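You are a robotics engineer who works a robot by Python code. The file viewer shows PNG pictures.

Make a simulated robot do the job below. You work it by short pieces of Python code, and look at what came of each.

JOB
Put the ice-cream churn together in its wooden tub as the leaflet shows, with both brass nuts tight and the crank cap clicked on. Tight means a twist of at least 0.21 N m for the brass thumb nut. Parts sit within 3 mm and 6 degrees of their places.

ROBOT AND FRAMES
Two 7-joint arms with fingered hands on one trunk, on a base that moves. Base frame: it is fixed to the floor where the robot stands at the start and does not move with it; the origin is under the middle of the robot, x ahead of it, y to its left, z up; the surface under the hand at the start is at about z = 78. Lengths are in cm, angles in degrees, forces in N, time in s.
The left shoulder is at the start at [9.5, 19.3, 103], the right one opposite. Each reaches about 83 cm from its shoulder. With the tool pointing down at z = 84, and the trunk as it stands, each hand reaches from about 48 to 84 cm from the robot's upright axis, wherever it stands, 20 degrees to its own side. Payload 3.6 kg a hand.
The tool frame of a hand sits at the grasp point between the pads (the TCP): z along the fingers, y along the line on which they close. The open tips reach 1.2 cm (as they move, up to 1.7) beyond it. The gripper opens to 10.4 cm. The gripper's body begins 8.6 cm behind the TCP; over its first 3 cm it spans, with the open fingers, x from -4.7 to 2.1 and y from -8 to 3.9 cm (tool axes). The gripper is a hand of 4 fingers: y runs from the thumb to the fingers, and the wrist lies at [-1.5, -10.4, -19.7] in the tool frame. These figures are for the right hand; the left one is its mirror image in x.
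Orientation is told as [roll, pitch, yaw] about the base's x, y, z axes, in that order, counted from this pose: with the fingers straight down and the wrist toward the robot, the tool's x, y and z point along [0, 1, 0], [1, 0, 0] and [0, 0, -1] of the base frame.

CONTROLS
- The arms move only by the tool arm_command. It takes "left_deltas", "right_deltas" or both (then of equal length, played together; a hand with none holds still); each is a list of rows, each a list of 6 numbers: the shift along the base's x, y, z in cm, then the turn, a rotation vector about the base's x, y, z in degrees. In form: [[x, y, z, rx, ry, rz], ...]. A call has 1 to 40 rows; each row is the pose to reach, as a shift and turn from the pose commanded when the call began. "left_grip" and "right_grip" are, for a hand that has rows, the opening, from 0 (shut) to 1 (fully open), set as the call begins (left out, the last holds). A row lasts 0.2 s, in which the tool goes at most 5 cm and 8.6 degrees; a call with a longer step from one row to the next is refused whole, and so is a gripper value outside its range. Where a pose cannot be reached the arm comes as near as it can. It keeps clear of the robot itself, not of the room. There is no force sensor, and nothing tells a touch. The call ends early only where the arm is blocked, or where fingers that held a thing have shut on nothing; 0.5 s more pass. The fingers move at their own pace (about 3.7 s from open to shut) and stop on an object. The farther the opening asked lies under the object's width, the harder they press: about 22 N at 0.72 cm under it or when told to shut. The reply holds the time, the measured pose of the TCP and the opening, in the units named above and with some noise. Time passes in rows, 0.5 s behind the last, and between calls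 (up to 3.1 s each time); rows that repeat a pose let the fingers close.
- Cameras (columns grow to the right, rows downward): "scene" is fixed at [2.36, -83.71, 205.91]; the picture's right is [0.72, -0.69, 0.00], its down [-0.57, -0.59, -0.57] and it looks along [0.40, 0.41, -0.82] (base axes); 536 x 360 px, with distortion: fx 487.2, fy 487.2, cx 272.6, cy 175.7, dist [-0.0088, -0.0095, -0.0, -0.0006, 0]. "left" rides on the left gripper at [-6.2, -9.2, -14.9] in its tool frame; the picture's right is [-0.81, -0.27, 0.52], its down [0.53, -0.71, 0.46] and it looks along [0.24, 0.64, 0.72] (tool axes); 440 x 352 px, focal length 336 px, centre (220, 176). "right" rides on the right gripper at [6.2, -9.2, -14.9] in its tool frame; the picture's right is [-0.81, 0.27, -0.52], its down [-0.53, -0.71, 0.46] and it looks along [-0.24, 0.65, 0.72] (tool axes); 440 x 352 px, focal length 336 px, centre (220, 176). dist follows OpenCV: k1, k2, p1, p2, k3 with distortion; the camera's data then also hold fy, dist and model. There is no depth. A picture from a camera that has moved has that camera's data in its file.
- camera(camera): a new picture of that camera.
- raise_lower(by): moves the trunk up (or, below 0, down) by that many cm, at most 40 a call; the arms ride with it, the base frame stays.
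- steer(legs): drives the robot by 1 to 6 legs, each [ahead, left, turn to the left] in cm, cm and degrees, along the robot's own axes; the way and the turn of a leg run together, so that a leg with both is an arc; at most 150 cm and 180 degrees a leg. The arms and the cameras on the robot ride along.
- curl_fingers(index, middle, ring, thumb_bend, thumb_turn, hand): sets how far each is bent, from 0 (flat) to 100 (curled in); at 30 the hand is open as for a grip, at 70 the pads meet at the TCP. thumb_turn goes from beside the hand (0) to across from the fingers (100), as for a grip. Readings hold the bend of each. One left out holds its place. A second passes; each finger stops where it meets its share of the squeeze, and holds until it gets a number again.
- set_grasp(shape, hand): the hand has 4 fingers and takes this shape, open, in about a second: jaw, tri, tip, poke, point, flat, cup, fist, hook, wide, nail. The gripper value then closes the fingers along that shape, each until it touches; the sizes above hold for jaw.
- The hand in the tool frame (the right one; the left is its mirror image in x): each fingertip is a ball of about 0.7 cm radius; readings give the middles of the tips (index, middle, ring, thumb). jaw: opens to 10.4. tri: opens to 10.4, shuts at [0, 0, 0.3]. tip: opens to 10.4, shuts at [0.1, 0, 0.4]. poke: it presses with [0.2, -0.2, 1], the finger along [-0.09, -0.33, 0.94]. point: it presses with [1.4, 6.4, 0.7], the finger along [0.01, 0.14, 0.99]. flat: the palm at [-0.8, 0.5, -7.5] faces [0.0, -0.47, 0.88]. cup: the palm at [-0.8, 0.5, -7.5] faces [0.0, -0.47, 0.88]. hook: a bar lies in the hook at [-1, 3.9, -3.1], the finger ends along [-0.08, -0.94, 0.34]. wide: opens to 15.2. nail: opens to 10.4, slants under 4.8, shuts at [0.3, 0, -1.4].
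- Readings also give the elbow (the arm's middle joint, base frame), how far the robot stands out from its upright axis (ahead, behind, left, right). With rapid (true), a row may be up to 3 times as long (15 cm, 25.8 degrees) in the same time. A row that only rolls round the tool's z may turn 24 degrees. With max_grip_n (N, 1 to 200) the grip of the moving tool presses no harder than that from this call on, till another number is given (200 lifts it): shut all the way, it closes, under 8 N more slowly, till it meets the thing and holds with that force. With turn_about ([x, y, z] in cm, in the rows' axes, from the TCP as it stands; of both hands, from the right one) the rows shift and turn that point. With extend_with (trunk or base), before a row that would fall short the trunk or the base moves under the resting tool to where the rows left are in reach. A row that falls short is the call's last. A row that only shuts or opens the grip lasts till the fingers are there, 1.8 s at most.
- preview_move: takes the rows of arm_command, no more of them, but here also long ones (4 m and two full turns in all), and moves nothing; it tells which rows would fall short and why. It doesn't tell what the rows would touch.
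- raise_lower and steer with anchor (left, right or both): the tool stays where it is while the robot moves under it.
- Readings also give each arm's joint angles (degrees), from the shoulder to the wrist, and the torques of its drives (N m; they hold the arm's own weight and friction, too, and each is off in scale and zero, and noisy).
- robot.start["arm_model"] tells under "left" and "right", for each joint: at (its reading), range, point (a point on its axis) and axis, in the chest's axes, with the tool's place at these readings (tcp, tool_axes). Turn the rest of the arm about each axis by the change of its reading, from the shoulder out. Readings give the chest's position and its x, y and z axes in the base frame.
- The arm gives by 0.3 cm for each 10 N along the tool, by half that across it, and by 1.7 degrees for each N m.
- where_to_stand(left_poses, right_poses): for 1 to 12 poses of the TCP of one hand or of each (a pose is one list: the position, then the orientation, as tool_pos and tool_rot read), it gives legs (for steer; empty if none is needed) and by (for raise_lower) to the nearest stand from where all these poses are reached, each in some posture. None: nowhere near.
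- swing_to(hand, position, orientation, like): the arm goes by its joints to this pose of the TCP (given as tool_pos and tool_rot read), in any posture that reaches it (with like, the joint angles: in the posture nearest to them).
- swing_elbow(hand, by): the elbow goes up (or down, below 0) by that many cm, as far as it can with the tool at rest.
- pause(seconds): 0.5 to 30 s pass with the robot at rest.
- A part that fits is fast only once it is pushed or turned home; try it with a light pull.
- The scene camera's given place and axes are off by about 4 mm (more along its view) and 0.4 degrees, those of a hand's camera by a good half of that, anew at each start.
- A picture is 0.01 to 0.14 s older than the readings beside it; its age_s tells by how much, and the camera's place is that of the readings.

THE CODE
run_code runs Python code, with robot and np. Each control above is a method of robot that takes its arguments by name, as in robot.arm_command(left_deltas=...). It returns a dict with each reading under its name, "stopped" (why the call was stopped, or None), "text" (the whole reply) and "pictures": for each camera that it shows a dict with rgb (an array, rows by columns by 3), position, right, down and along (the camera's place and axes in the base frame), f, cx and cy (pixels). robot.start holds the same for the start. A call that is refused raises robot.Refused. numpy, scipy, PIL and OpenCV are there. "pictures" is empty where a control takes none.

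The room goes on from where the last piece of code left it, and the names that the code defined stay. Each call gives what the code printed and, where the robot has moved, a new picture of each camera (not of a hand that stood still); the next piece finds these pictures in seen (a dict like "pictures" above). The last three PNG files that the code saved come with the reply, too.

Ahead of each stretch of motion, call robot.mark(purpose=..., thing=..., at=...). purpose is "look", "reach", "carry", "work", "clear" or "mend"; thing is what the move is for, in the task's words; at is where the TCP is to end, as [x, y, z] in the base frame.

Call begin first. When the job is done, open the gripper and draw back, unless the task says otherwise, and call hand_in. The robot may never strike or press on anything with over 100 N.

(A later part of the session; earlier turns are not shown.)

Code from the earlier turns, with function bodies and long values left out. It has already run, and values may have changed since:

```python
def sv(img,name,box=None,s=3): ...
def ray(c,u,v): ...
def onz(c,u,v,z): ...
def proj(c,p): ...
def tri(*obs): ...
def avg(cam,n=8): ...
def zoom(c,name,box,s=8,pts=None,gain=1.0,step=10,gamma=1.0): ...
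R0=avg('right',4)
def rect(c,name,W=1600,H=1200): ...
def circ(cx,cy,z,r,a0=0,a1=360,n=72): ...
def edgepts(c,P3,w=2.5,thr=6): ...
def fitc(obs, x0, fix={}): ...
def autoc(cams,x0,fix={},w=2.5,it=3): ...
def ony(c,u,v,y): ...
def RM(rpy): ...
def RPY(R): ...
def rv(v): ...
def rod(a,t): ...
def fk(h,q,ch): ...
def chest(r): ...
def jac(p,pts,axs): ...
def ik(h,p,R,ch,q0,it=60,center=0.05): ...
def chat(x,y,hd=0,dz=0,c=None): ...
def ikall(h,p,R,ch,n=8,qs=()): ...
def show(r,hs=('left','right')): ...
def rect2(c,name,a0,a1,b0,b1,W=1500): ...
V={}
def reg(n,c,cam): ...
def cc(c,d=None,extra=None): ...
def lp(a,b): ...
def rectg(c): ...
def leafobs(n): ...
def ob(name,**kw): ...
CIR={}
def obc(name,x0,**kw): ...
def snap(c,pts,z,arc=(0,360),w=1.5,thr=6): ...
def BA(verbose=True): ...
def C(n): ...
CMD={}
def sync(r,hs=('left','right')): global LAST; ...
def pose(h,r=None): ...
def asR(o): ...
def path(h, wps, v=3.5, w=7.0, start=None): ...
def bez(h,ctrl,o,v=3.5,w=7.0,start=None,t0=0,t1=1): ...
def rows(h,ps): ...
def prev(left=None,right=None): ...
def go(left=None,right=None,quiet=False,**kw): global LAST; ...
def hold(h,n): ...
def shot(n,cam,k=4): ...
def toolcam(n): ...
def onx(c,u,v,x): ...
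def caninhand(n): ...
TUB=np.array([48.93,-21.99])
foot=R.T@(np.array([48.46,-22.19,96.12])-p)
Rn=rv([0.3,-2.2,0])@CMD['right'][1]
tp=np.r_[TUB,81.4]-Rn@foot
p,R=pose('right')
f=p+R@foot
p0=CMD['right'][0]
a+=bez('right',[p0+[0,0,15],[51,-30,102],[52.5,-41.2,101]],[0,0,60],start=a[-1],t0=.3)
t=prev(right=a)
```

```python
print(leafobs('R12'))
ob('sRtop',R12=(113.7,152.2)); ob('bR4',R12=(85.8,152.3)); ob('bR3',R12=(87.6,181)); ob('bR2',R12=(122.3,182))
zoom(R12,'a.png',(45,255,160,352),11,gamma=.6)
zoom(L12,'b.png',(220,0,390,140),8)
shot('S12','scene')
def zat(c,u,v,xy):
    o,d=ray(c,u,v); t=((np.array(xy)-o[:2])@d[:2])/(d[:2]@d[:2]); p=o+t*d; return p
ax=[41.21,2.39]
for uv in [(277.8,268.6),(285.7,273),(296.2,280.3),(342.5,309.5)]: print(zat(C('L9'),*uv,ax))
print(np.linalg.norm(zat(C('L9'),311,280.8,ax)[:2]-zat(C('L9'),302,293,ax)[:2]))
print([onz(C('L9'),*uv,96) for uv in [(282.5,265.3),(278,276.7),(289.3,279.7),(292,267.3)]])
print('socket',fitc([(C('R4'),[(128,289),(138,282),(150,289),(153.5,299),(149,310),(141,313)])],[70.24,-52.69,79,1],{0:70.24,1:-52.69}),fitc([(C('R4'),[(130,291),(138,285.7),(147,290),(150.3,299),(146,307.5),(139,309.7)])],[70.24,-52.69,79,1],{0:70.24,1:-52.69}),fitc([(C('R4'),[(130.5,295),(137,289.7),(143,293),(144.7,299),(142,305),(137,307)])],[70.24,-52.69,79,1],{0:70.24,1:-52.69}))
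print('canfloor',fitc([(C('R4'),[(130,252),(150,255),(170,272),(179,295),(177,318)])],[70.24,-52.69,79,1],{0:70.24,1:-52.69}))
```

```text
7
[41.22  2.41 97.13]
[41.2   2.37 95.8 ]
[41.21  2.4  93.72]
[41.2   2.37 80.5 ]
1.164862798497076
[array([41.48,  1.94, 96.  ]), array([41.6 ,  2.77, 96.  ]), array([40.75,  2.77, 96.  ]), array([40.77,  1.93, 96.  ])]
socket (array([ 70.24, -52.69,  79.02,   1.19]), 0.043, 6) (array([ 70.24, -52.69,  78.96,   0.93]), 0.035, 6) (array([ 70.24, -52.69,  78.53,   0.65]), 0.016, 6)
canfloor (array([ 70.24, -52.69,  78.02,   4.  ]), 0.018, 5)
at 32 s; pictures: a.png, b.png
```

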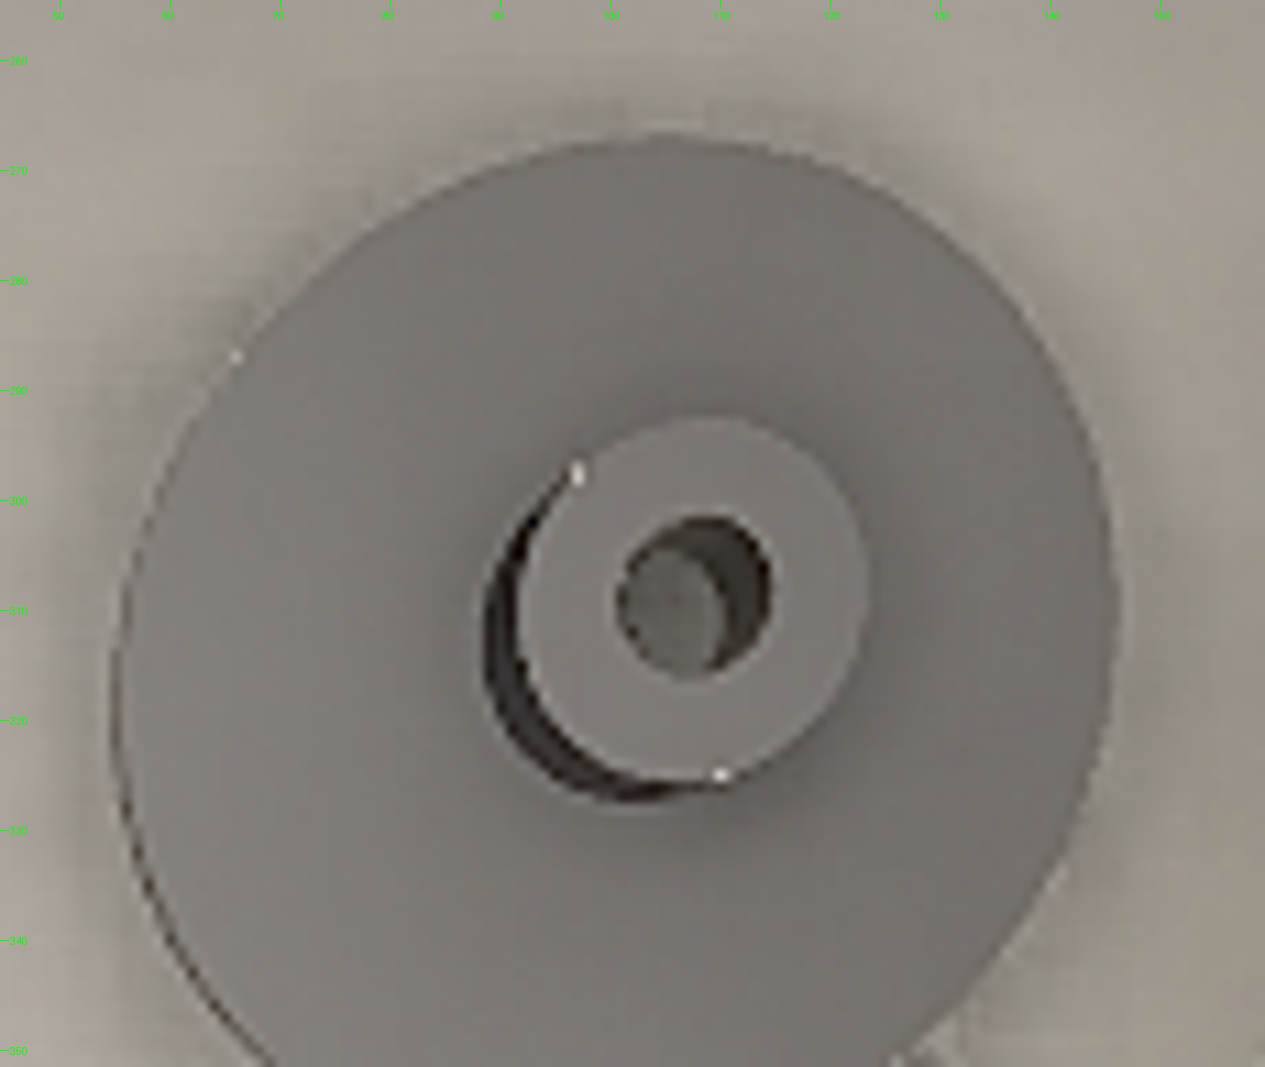

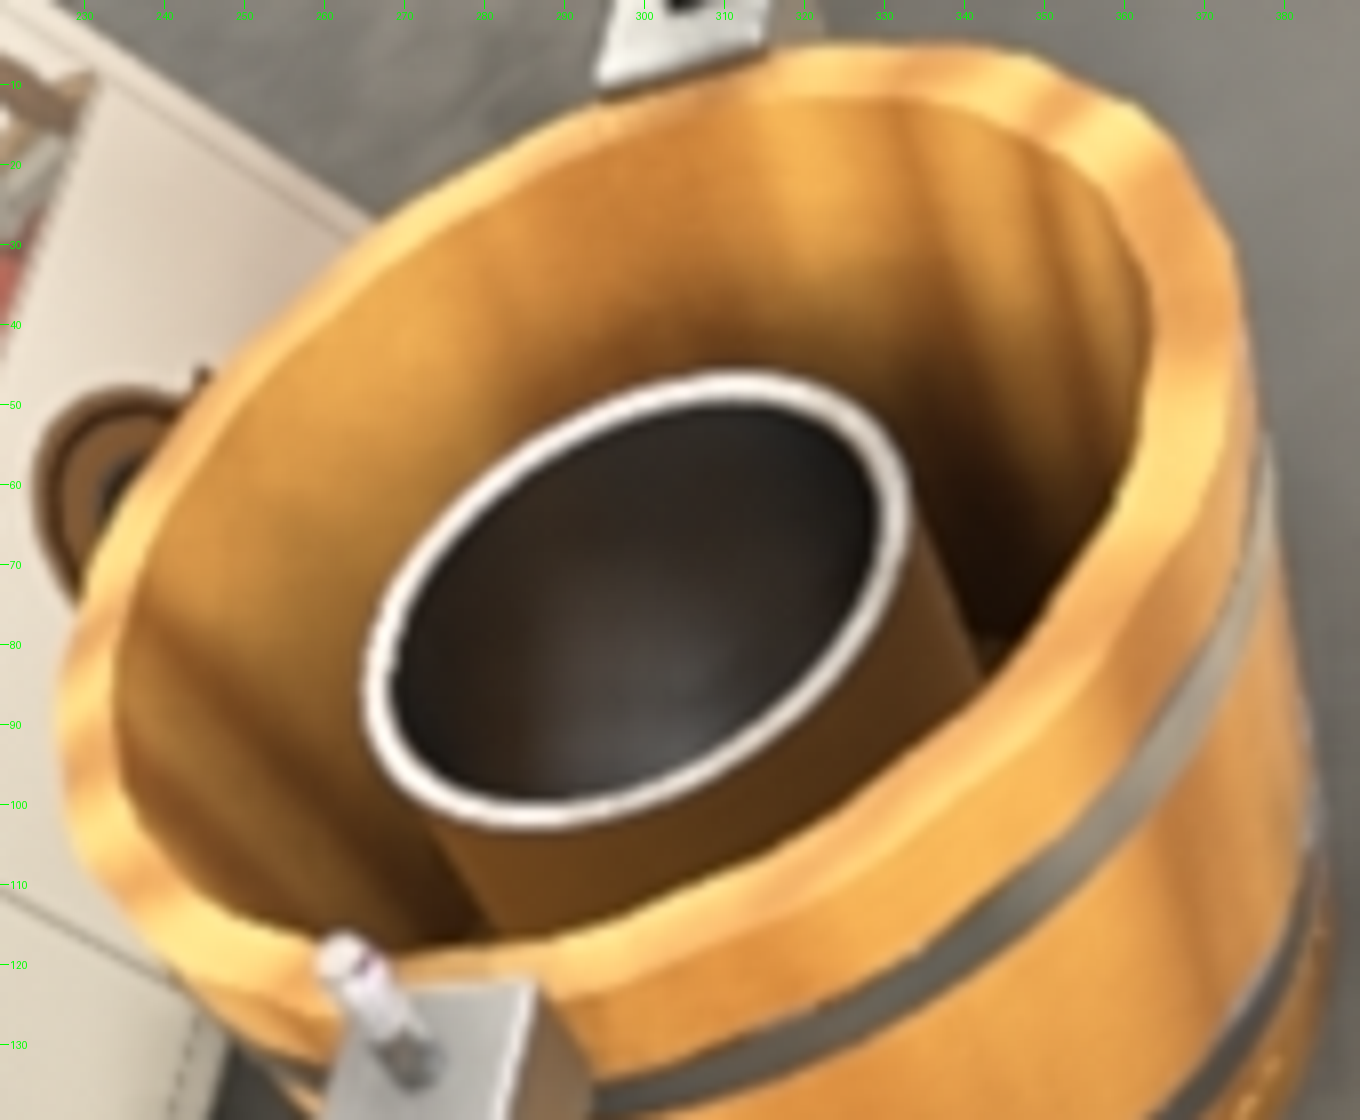

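```python
ob('lidh',R12=(107.6,308.7))
obc('lid',0,R12=snap(R12,[(66,286),(104,266.6),(135,280),(146.3,310),(138,343)],79,(-120,90),thr=3))
obc('boss',[52.5,-41.25,80.5,1.5],R12=snap(R12,[(91.3,310),(96,298.5),(109,292.2),(123.6,307),(116,322),(100,324.3)],80.5,w=1,thr=2),R0=snap(R0,[(177.3,242),(185,233.5),(194.5,243),(187,251.6)],80.5,w=1,thr=2))
obc('can2',[48.9,-22,88.8,4.25],R12=snap(R12,[(42.5,78),(75,53.3),(115,68),(133.3,98),(100,124),(60,110)],88.8,w=1.2),L9=snap(L12,[(265,85),(282,56),(312,45.5),(333.3,63),(318,90),(286,103.3)],88.8,w=1.2))
BA()
robot.mark(purpose='reach',thing='dasher',at=[41.2,2.4,92.8])
r=robot.set_grasp(shape='tri',hand='left'); LAST=r; show(r,['left'])
r=go(left=bez('left',[[41.2,2.4,99],[41.2,2.4,92.9]],[0,0,-50],v=1.8),left_grip=0.4)
shot('L13','left'); p,R=pose('left')
tips=[p+R@t for t in np.array(r['left_fingertips'])]
zoom(L13,'a.png',(120,120,400,352),5,pts=proj(C('L13'),tips+[[41.21,2.39,z] for z in (97.1,95.8,93.7,92.5,87.2,80.5)]))
```

```text
{'scene': array([ 0.04,  0.18, -0.28, -0.08, -0.27,  0.34]), 'left': array([-0.03, -0.08, -0.14,  0.01,  0.1 , -0.  ]), 'right': array([ 0.11, -0.05,  0.56,  0.01, -0.07,  0.16])} 
sd [0.27 0.27 0.25 0.11 0.11 0.09 0.09 0.09 0.12 0.08 0.08 0.07 0.09 0.09
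 0.12 0.07 0.07 0.06]
{'L0': (0.18, 'bL1', 0.5), 'L1': (0.1, 'f13', 0.2), 'L3': (0.15, 'bR3', 0.5), 'L6': (0.26, 'bd1', 0.8), 'L9': (0.33, 'bd1', 1.2), 'R0': (0.18, 'bR4', 0.7), 'R1': (0.15, 'bL2', 0.6), 'R10': (0.06, 'bL2', 0.1), 'R12': (0.12, 'bR3', 0.3), 'R2': (0.12, 'f1', 0.3), 'R3': (0.07, 'f7', 0.1), 'R4': (0.06, 'crh', 0.1), 'R6': (0.19, 'f7', 0.2), 'R9': (0.25, 'bL2', 0.6), 'S0': (0.11, 'bd1', 0.3), 'can0R3': 0.21, 'can0S0': 0.32, 'can0R4': 0.21, 'ringR0': 0.18, 'ringR1': 0.24, 'ringL3': 0.17, 'ringL6': 0.18, 'ringR9': 0.17, 'lidR0': 0.21, 'lidR1': 0.2, 'lidS0': 0.15, 'lidR12': 0.17, 'can1R6': 0.23, 'can1L6': 0.31, 'bossR12': 0.15, 'bossR0': 0.2, 'can2R12': 0.21, 'can2L9': 0.3}
{'bR1': array([ 50.8 , -30.7 ,  91.15]), 'bR2': array([ 50.85, -33.11,  91.34]), 'bR3': array([ 48.17, -33.28,  91.32]), 'bR4': array([ 48.02, -30.75,  91.33]), 'sRtop': array([ 49.44, -32.03,  93.88]), 'lidh': array([ 52.5 , -41.24,  80.42]), 'bL2': array([ 49.84, -13.25,  91.29]), 'crh': array([ 91.37, -39.7 ,  79.96]), 'lfb': array([ 82.01, -41.96,  78.07]), 'bL1': array([ 49.62, -10.74,  91.42]), 'bL3': array([ 47.2 , -13.44,  91.21]), 'bL4': array([ 47.05, -10.84,  91.19]), 'sLtop': array([ 48.39, -12.  ,  93.9 ]), 'dtop': array([41.22,  2.4 , 97.14]), 'bd1': array([45.98, -1.76, 78.87]), 'bd2': array([37.04, -2.53, 78.74])}
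{'can0': array([ 70.23, -52.71,  87.69,   4.22]), 'ring': array([ 48.95, -22.01,  80.4 ,   4.94]), 'lid': array([ 52.51, -41.27,  79.04,   4.4 ]), 'can1': array([ 66.63, -49.34,  87.5 ,   4.26]), 'boss': array([ 52.5 , -41.26,  80.43,   1.51]), 'can2': array([ 48.92, -21.88,  89.13,   4.24])}
t 33.3 stopped None base [-1.8, -22.2, 0.1] chest [4.1, -22.09, 113.45] [0.8552, -0.0001, -0.5183]
  left [41.93, 2.33, 102.87] [0.2, 0.2, -49.8] open 10.19 q [111.1, 78.8, -58.3, 120.2, 103.9, -73.0, -7.2] 
     tq [7.21, 1.3, 9.39, -1.18, 0.18, 0.43, 0.03] elbow [14.55, 27.18, 112.17] 
     tips [[-0.91, 5.87, 0.3], [0.84, 5.9, 0.39], [2.51, -0.67, -5.19], [0.04, -6.0, 0.21]] [31.0, 30.0, 93.0, 30.0, 97.0]
t 35.1 stopped None base [-1.8, -22.2, 0.1] chest [4.09, -22.08, 113.45] [0.8552, -0.0001, -0.5182]
  left [41.28, 2.47, 93.05] [0.2, 0.1, -49.8] open 4.25 q [97.9, 83.7, -64.6, 125.2, 95.3, -56.7, -10.7] 
     tq [6.48, 3.34, 9.51, 0.21, 0.17, 0.46, 0.02] elbow [11.9, 27.94, 111.16] 
     tips [[-0.88, 2.79, 0.37], [0.87, 2.7, 0.24], [2.52, -0.73, -5.5], [0.05, -2.9, 0.35]] [54.0, 55.0, 95.0, 53.0, 100.0]
  err left [0.08 0.07 0.15] [ 0.21 -0.09  0.2 ] open 4.25
at 35 s; pictures: scene, left, a.png
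```

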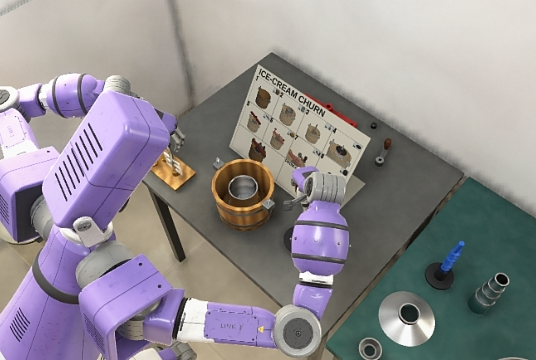

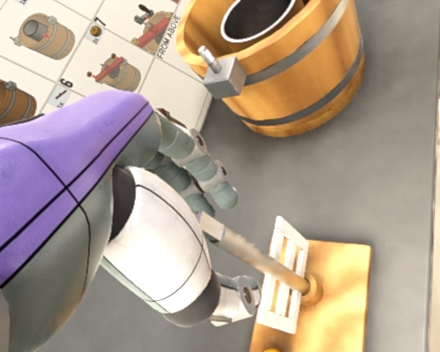

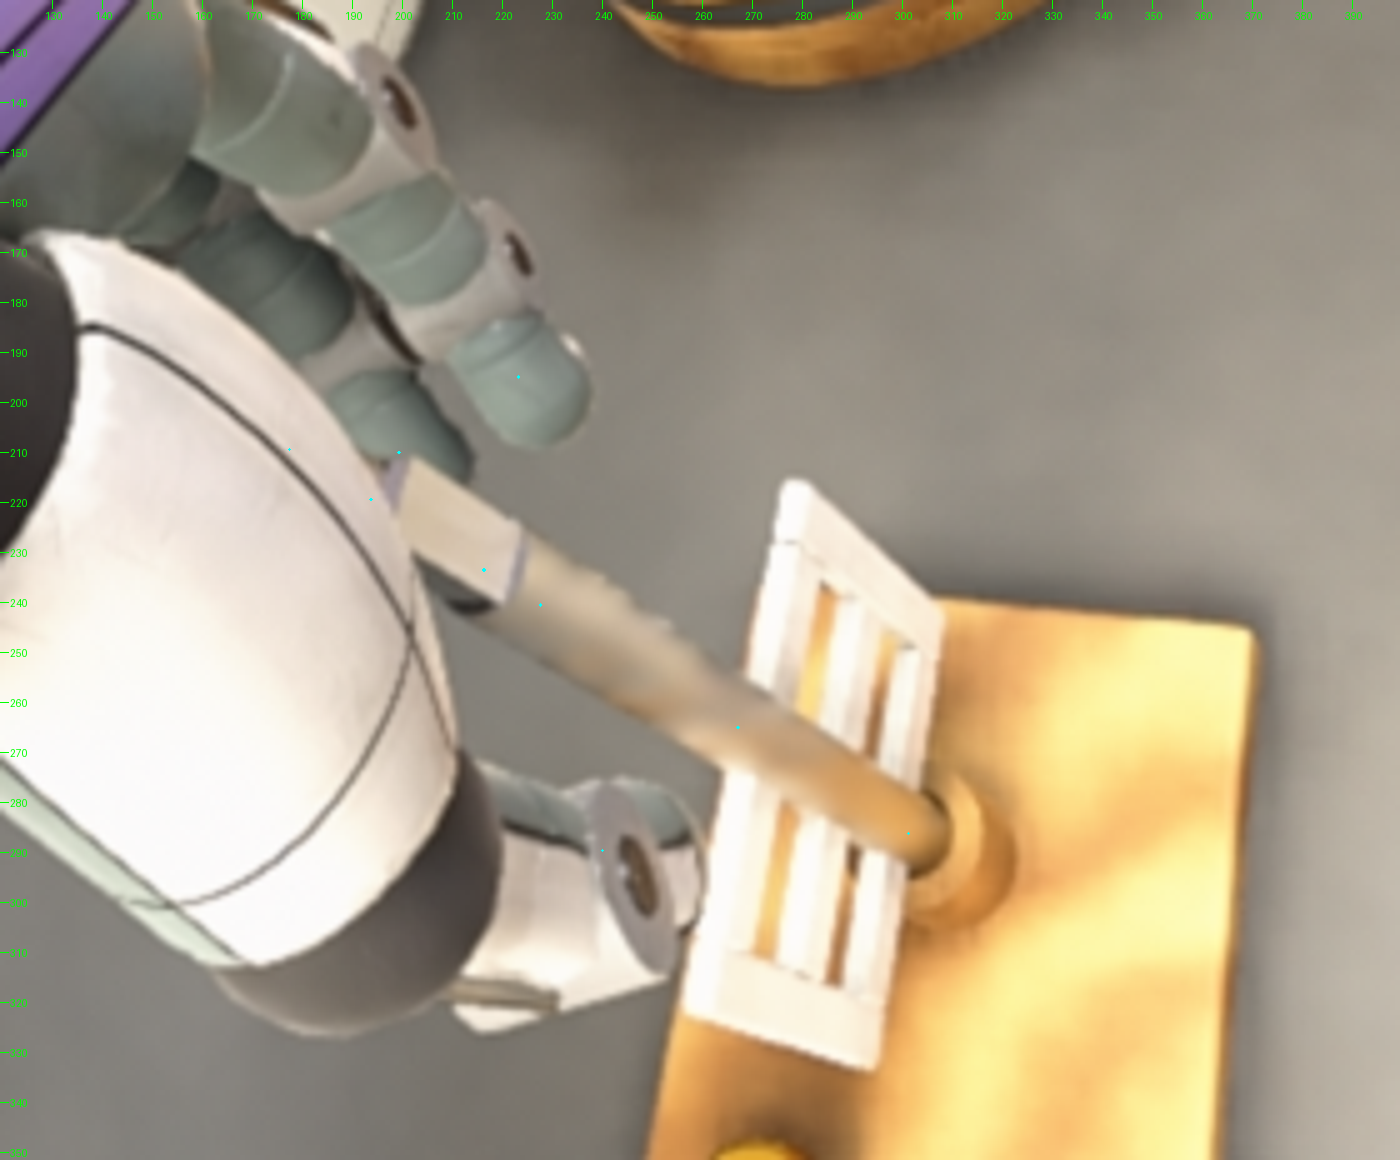

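```python
p0,Rl=CMD['left']
r=go(left=[(p0+[-.05,-.05,0],Rl)]*6,left_grip=0.0,max_grip_n=12); shot('L14','left')
robot.mark(purpose='carry',thing='dasher',at=[48.9,-21.9,94])
r=go(left=path('left',[(CMD['left'][0]+[0,0,3.2],None,.8)])); shot('L15','left')
for n in ('L14','L15'):
    p,R=pose('left',V[n]['read']); zoom(V[n],n+'.png',(170,180,350,352),7,pts=proj(C(n),[p+[0,0,z] for z in (2.75,.65,-5.85,-12.5,-14.2)]))
```

```text
t 38.3 stopped None base [-1.8, -22.2, 0.1] chest [4.1, -22.09, 113.45] [0.8552, -0.0001, -0.5183]
  left [41.03, 2.47, 92.91] [0.2, 0.1, -49.8] open 0.39 q [97.8, 83.9, -64.6, 125.5, 95.3, -56.5, -10.6] 
     tq [6.79, 3.2, 9.98, 0.0, 0.26, 0.41, 0.07] elbow [11.66, 27.95, 111.14] 
     tips [[-0.85, 0.6, 0.41], [0.8, 0.95, 0.43], [2.51, -0.6, -6.54], [0.01, -0.99, 0.25]] [69.0, 69.0, 100.0, 68.0, 100.0]
  err left [-0.12  0.12  0.01] [ 0.21 -0.09  0.2 ] open 0.39
t 39.5 stopped None base [-1.8, -22.2, 0.1] chest [4.09, -22.08, 113.45] [0.8552, -0.0001, -0.5183]
  left [40.96, 2.2, 96.14] [0.2, 0.2, -49.8] open 0.33 q [100.8, 83.1, -61.3, 125.2, 98.2, -61.7, -9.1] 
     tq [7.3, 2.38, 10.33, -0.84, 0.17, 0.44, 0.09] elbow [12.26, 27.84, 111.46] 
     tips [[-0.85, 0.6, 0.41], [0.8, 0.95, 0.43], [2.58, -0.43, -6.45], [0.01, -0.99, 0.25]] [69.0, 69.0, 100.0, 68.0, 100.0]
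  err left [-0.19 -0.15  0.04] [ 0.28 -0.02  0.2 ] open 0.33
at 40 s; pictures: scene, left, L14.png, L15.png
```

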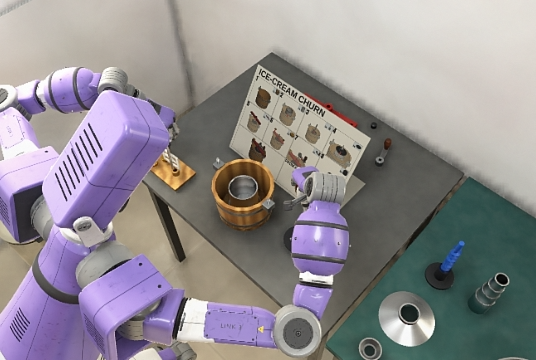

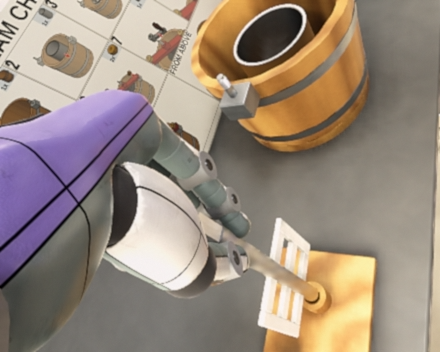

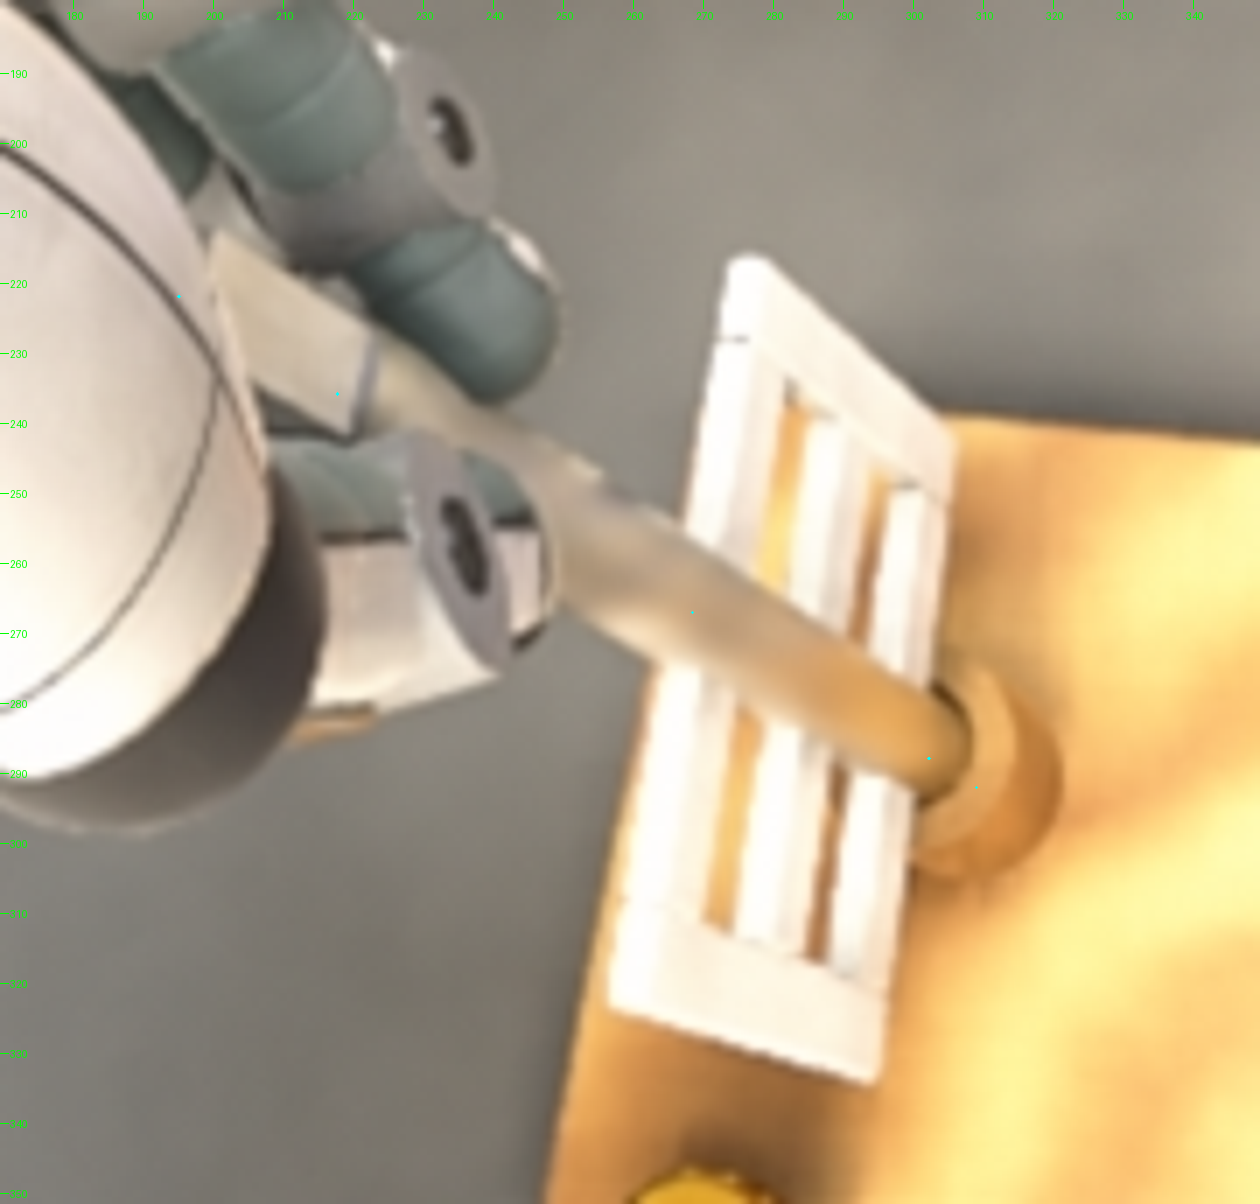

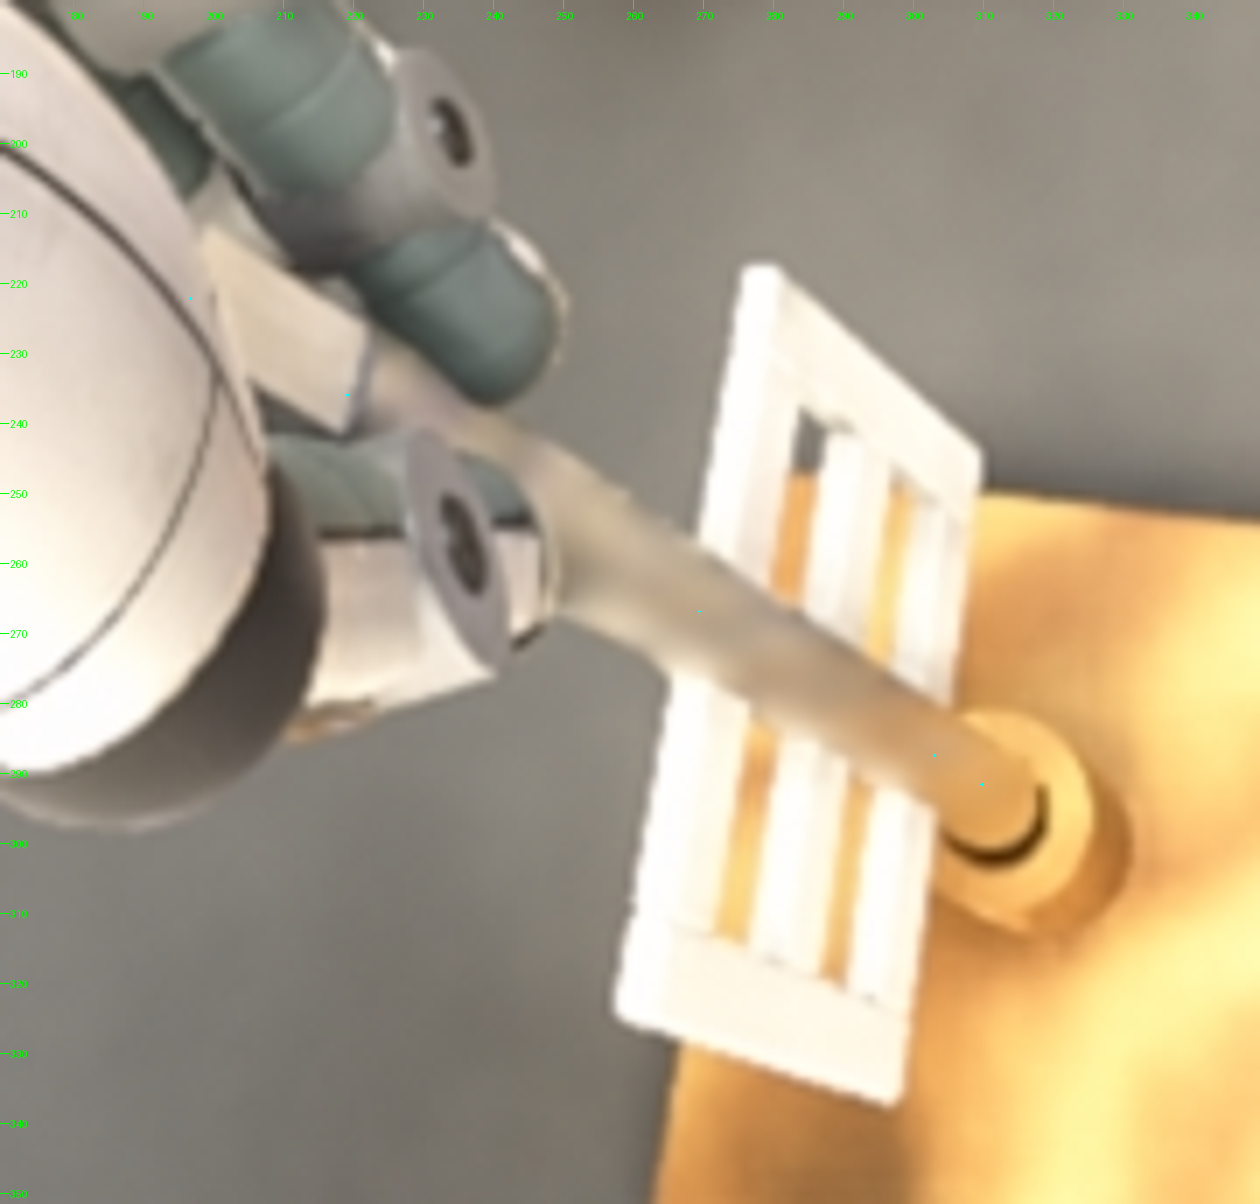

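```python
p0=CMD['left'][0]; CAN=CIR['can2']['x'][:2].copy()
a=bez('left',[p0+[0,0,15],[45,-10,113],np.r_[CAN,113],np.r_[CAN,104.5]],[0,0,-52],v=3)
print(np.array([x[0] for x in a])); t=prev(left=a); print(t)
if t.startswith('every'):
    r=go(left=a); shot('L16','left'); shot('R16','right')
    zoom(L16,'a.png',(230,200,400,352),8,gamma=1.3); zoom(R16,'b.png',(30,0,170,130),9)
```

```text
[[ 41.16   2.3   97.55]
 [ 41.29   1.9  100.43]
 [ 41.58   0.99 103.17]
 [ 42.03  -0.47 105.64]
 [ 42.66  -2.43 107.69]
 [ 43.4   -4.77 109.24]
 [ 44.22  -7.34 110.33]
 [ 45.08 -10.04 110.97]
 [ 45.97 -12.8  111.19]
 [ 46.86 -15.56 110.95]
 [ 47.72 -18.21 110.13]
 [ 48.46 -20.47 108.49]
 [ 48.87 -21.74 105.94]
 [ 48.92 -21.88 104.5 ]]
every row is in reach
left fingertips at the last pose, as now bent (base frame): [[48.6, -22.9, 104.1], [50.1, -22.0, 104.1], [50.5, -19.9, 111.0], [48.3, -21.0, 104.2]]
t 42.7 stopped None base [-1.8, -22.19, 0.1] chest [4.12, -22.08, 113.41] [0.8549, -0.0001, -0.5188]
  left [48.91, -21.73, 104.5] [0.0, 0.0, -51.9] open 0.31 q [122.7, 34.2, -69.9, 106.3, 84.0, -75.1, 21.0] 
     tq [13.24, 0.11, 11.06, -0.49, -0.07, 0.53, 0.05] elbow [33.15, 12.56, 114.25] 
     tips [[-0.85, 0.6, 0.41], [1.0, 0.85, 0.4], [2.54, -0.37, -6.64], [0.01, -0.99, 0.25]] [70.0, 69.0, 100.0, 68.0, 100.0]
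  err left [-0.01  0.15  0.  ] [0.  0.  0.1] open 0.31
at 43 s; pictures: scene, left, a.png, b.png
```

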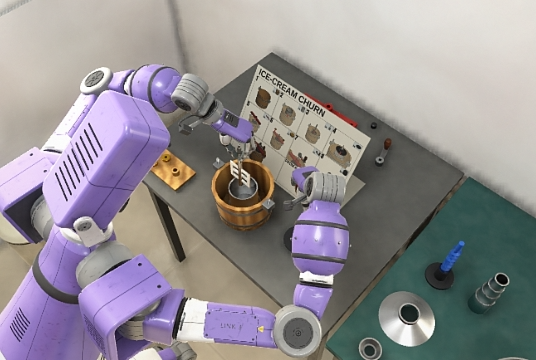

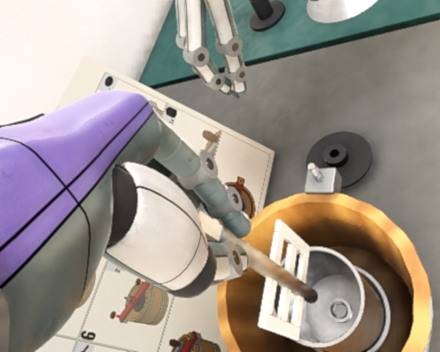

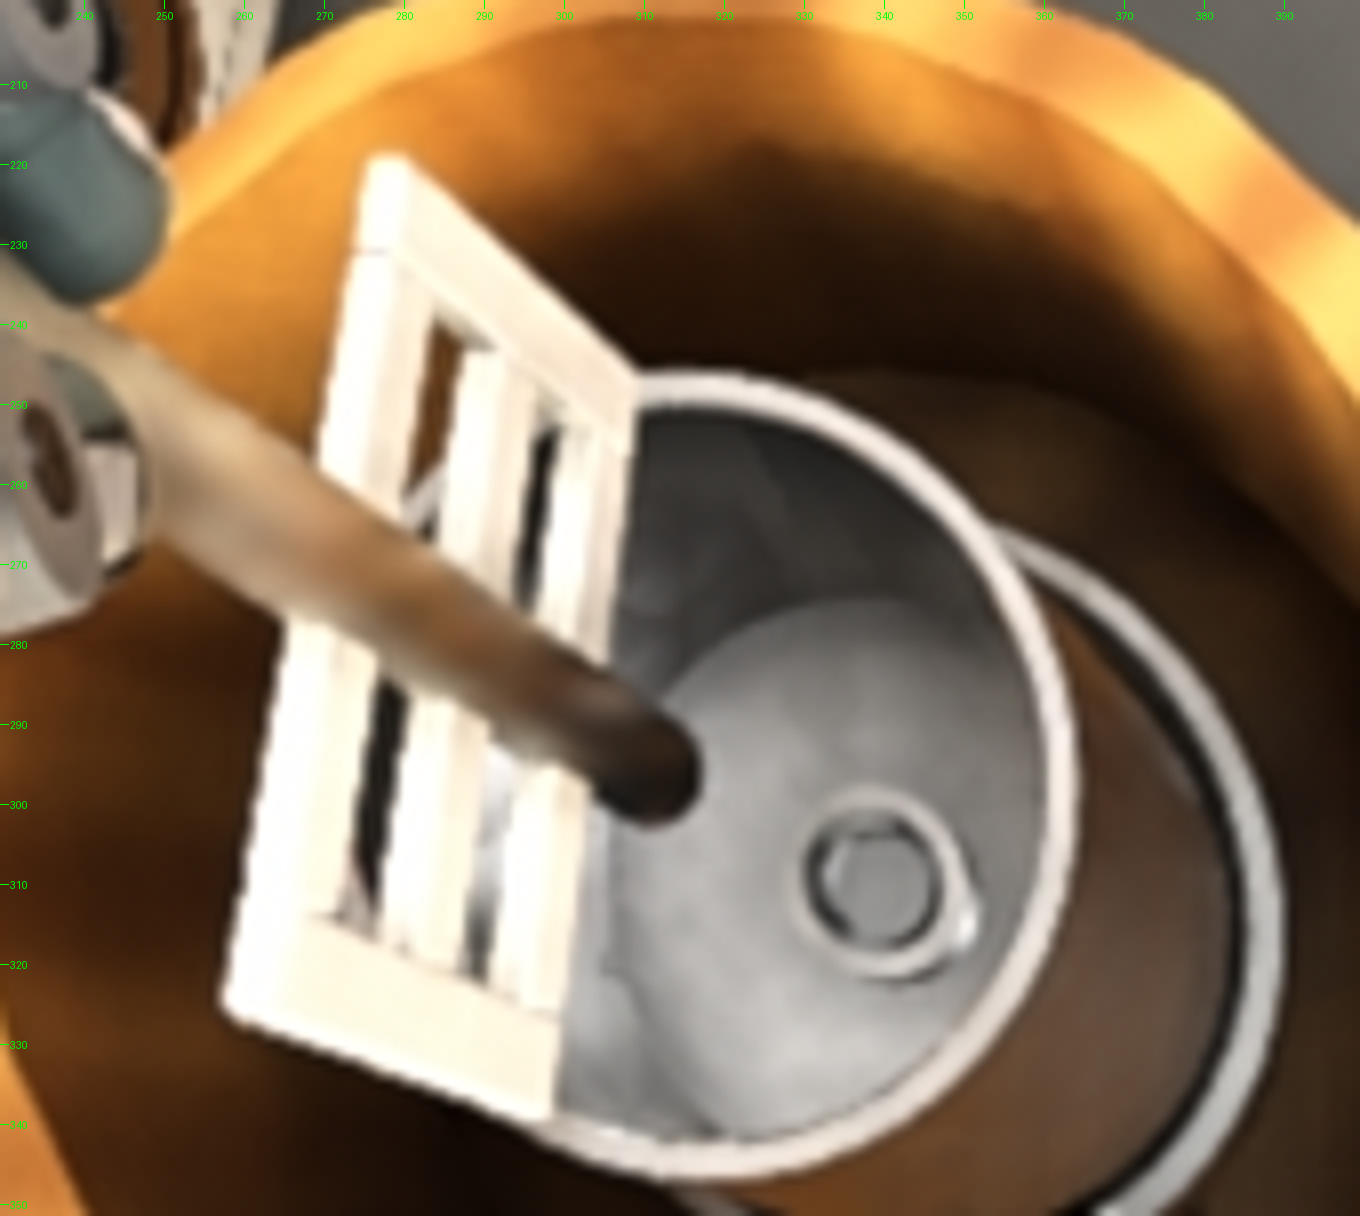

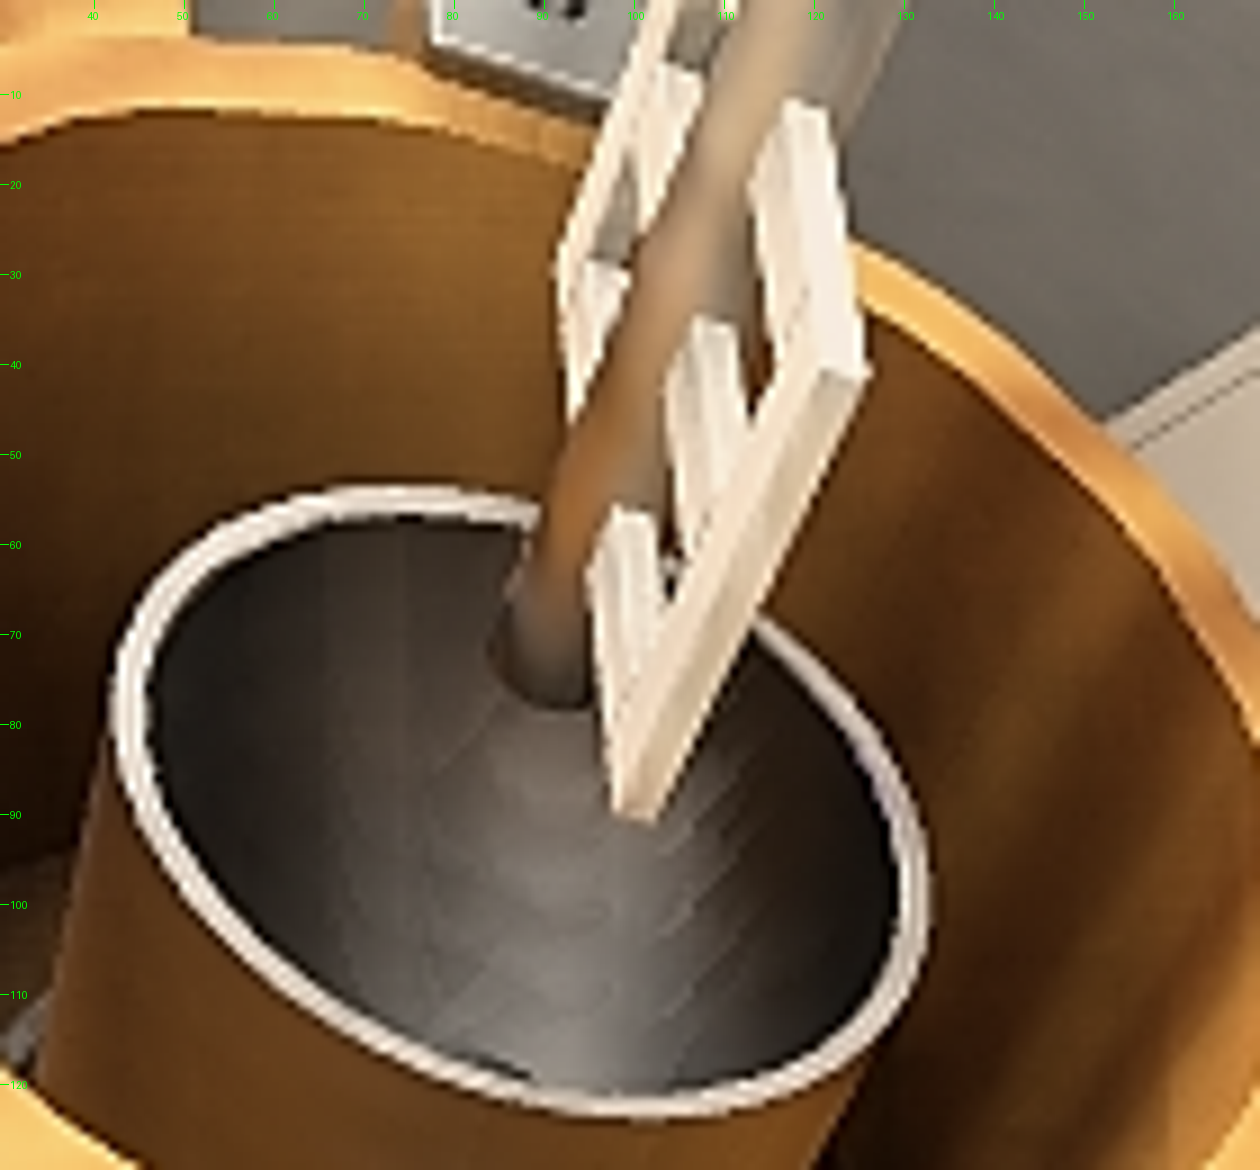

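```python
obc('can2',0,L16=snap(L16,[(315,245.3),(340,253),(358,273),(364.5,298),(355,328),(320,347)],89.1,(-140+360-90,360-60),w=1.2))
obc('ring',0,L16=snap(L16,[(358,266.5),(378,283),(390,315),(385,342)],80.4,(150,240),w=1.2))
zoom(L16,'a.png',(295,125,380,200),13)
ob('sRtop',L16=(312.3,166.3)); ob('lidh',L16=(335,153.7))
BA()
cl,cr=C('L16'),C('R12')
A_=tri((cl,280.3,218.7),(cr,120.7,40.4)); B_=tri((cl,309.3,245.7),(cr,97.3,89.7)); D_=tri((cl,298.2,340),(cr,91.2,27)); F_=tri((cl,310.2,295.3),(cr,90.3,73.7))
print(A_,B_,D_,F_, (B_[0]+D_[0])/2, D_[0]-B_[0])
print('socket',[onz(cl,338.6,309.4,z) for z in (80.4,80.7,81)])
print('shaft at grip', onz(cl,215.8,234.5,105.3))
```

```text
{'scene': array([ 0.03,  0.19, -0.34, -0.09, -0.27,  0.35]), 'left': array([-0.05, -0.05, -0.17,  0.01,  0.08, -0.02]), 'right': array([ 0.08, -0.04,  0.54,  0.  , -0.05,  0.17])} 
sd [0.27 0.27 0.25 0.11 0.11 0.09 0.09 0.09 0.12 0.08 0.07 0.07 0.09 0.08
 0.12 0.07 0.07 0.06]
{'L0': (0.18, 'bL1', 0.6), 'L1': (0.1, 'f4', 0.2), 'L16': (0.42, 'sRtop', 0.5), 'L3': (0.15, 'bR3', 0.4), 'L6': (0.26, 'bd1', 0.8), 'L9': (0.32, 'bd1', 1.1), 'R0': (0.18, 'bR4', 0.6), 'R1': (0.15, 'bL2', 0.6), 'R10': (0.07, 'bL2', 0.1), 'R12': (0.13, 'bR3', 0.3), 'R2': (0.12, 'f1', 0.3), 'R3': (0.07, 'f7', 0.1), 'R4': (0.06, 'crh', 0.1), 'R6': (0.18, 'f7', 0.2), 'R9': (0.26, 'bL2', 0.7), 'S0': (0.12, 'bd1', 0.4), 'can0R3': 0.22, 'can0S0': 0.31, 'can0R4': 0.21, 'ringR0': 0.19, 'ringR1': 0.23, 'ringL3': 0.17, 'ringL6': 0.19, 'ringR9': 0.17, 'ringL16': 0.15, 'lidR0': 0.21, 'lidR1': 0.2, 'lidS0': 0.15, 'lidR12': 0.17, 'can1R6': 0.23, 'can1L6': 0.31, 'bossR12': 0.15, 'bossR0': 0.2, 'can2R12': 0.23, 'can2L9': 0.32, 'can2L16': 0.24}
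{'bR1': array([ 50.77, -30.69,  91.13]), 'bR2': array([ 50.83, -33.11,  91.31]), 'bR3': array([ 48.14, -33.27,  91.29]), 'bR4': array([ 47.99, -30.75,  91.31]), 'sRtop': array([ 49.4 , -32.02,  93.85]), 'lidh': array([ 52.47, -41.24,  80.36]), 'bL2': array([ 49.81, -13.23,  91.29]), 'crh': array([ 91.35, -39.7 ,  79.96]), 'lfb': array([ 82.  , -41.96,  78.04]), 'bL1': array([ 49.58, -10.72,  91.43]), 'bL3': array([ 47.17, -13.43,  91.21]), 'bL4': array([ 47.02, -10.82,  91.2 ]), 'sLtop': array([ 48.36, -11.99,  93.9 ]), 'dtop': array([41.19,  2.41, 97.14]), 'bd1': array([45.94, -1.75, 78.89]), 'bd2': array([37.01, -2.52, 78.75])}
{'can0': array([ 70.21, -52.71,  87.66,   4.23]), 'ring': array([ 48.93, -22.  ,  80.38,   4.94]), 'lid': array([ 52.48, -41.27,  79.01,   4.41]), 'can1': array([ 66.61, -49.33,  87.49,   4.27]), 'boss': array([ 52.48, -41.26,  80.4 ,   1.51]), 'can2': array([ 48.91, -21.9 ,  89.12,   4.24])}
(array([ 48.85, -25.27,  98.47]), [0.06, 0.06]) (array([ 48.64, -25.14,  92.63]), [0.05, 0.05]) (array([ 48.06, -17.89,  92.84]), [0.01, 0.01]) (array([ 48.55, -21.48,  90.56]), [0.05, 0.05]) [ 48.35 -21.52  92.74] [-0.59  7.25  0.22]
socket [array([ 48.92, -21.89,  80.4 ]), array([ 48.84, -21.86,  80.7 ]), array([ 48.76, -21.83,  81.  ])]
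shaft at grip [ 48.93 -21.73 105.3 ]
at 43 s; pictures: a.png
```

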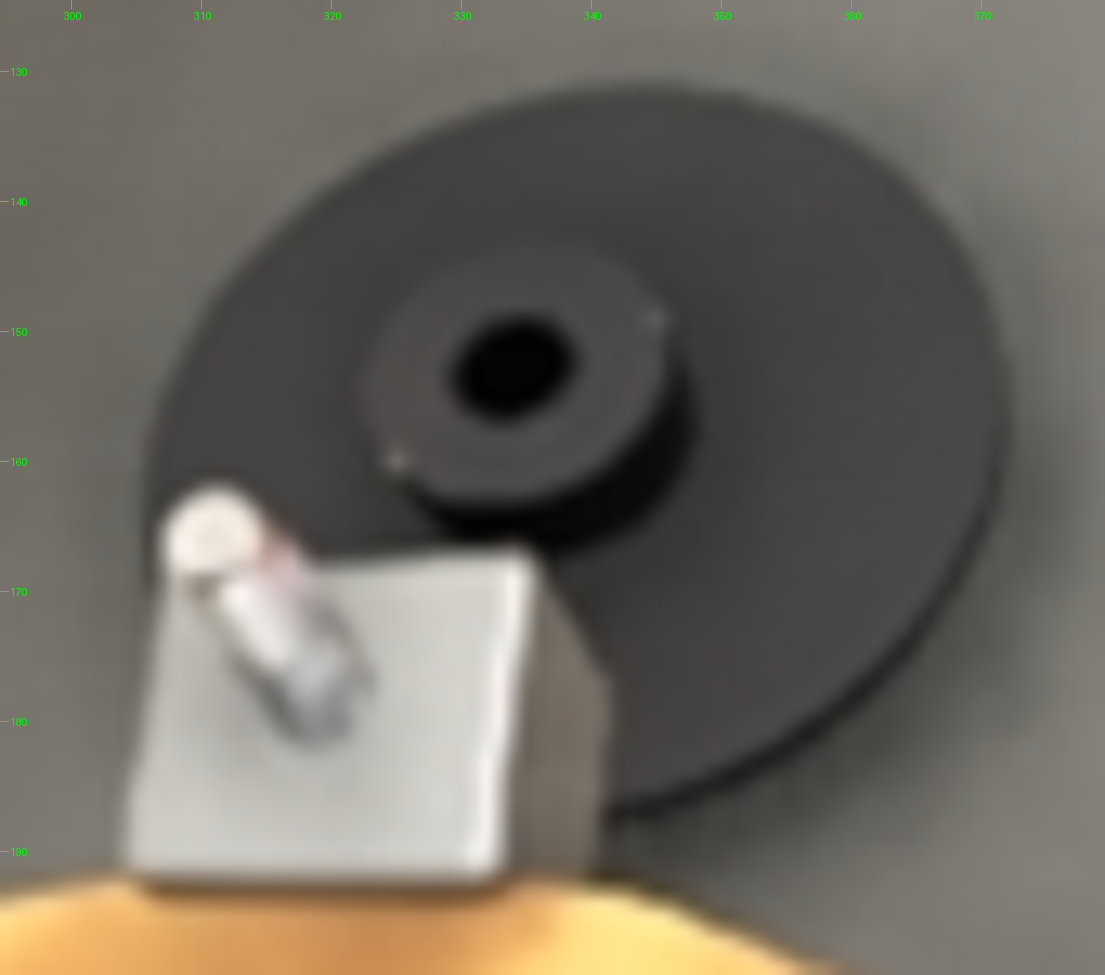

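```python
ob('sRtop',L16=(310.8,165.6)); ob('lidh',L16=(333.8,152.8)); BA(False)
cl,cr=C('L16'),C('R12'); F_=tri((cl,310.2,295.3),(cr,90.3,73.7)); print(F_,onz(cl,338.6,309.4,80.5),CIR['can2']['x'])
p,R=pose('left'); foot=R.T@(F_[0]-p); SOC=np.array([48.91,-21.9])
Rn=rv([-1.1,-1.5,-1.6])@CMD['left'][1]
a=path('left',[(np.r_[SOC,88.5]-Rn@foot,Rn,1.0),(np.r_[SOC,85.5]-Rn@foot,Rn,1.0),(np.r_[SOC,81.7]-Rn@foot,Rn,1.3)])
r=go(left=a); shot('L17','left'); shot('R17','right'); p,R=pose('left'); f=p+R@foot; print(f)
zoom(L17,'a.png',(240,200,380,352),8,gamma=1.1,pts=np.r_[proj(C('L17'),circ(*f,.6,n=20)),proj(C('L17'),circ(*SOC,80.5,.93,n=20))]); zoom(R17,'b.png',(30,0,170,130),9)
```

```text
(array([ 48.52, -21.48,  90.58]), [0.03, 0.03]) [ 48.86 -21.88  80.5 ] [ 48.89 -21.89  89.15   4.24]
t 45.0 stopped None base [-1.8, -22.2, 0.1] chest [4.11, -22.09, 113.41] [0.8549, -0.0001, -0.5187]
  left [48.62, -21.8, 95.44] [0.4, -1.7, -53.5] open 0.34 q [111.7, 37.3, -73.5, 111.6, 73.4, -66.3, 20.6] 
     tq [13.19, 0.31, 11.27, 0.73, -0.03, 0.51, 0.08] elbow [32.04, 13.87, 108.85] 
     tips [[-0.98, 0.58, 0.44], [1.0, 0.85, 0.4], [2.54, -0.37, -6.64], [0.01, -0.99, 0.25]] [70.0, 69.0, 100.0, 68.0, 100.0]
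  err left [-0.31  0.09 -0.18] [-0.01  0.15  0.1 ] open 0.34
[ 48.56 -21.82  81.52]
at 45 s; pictures: scene, left, a.png, b.png
```

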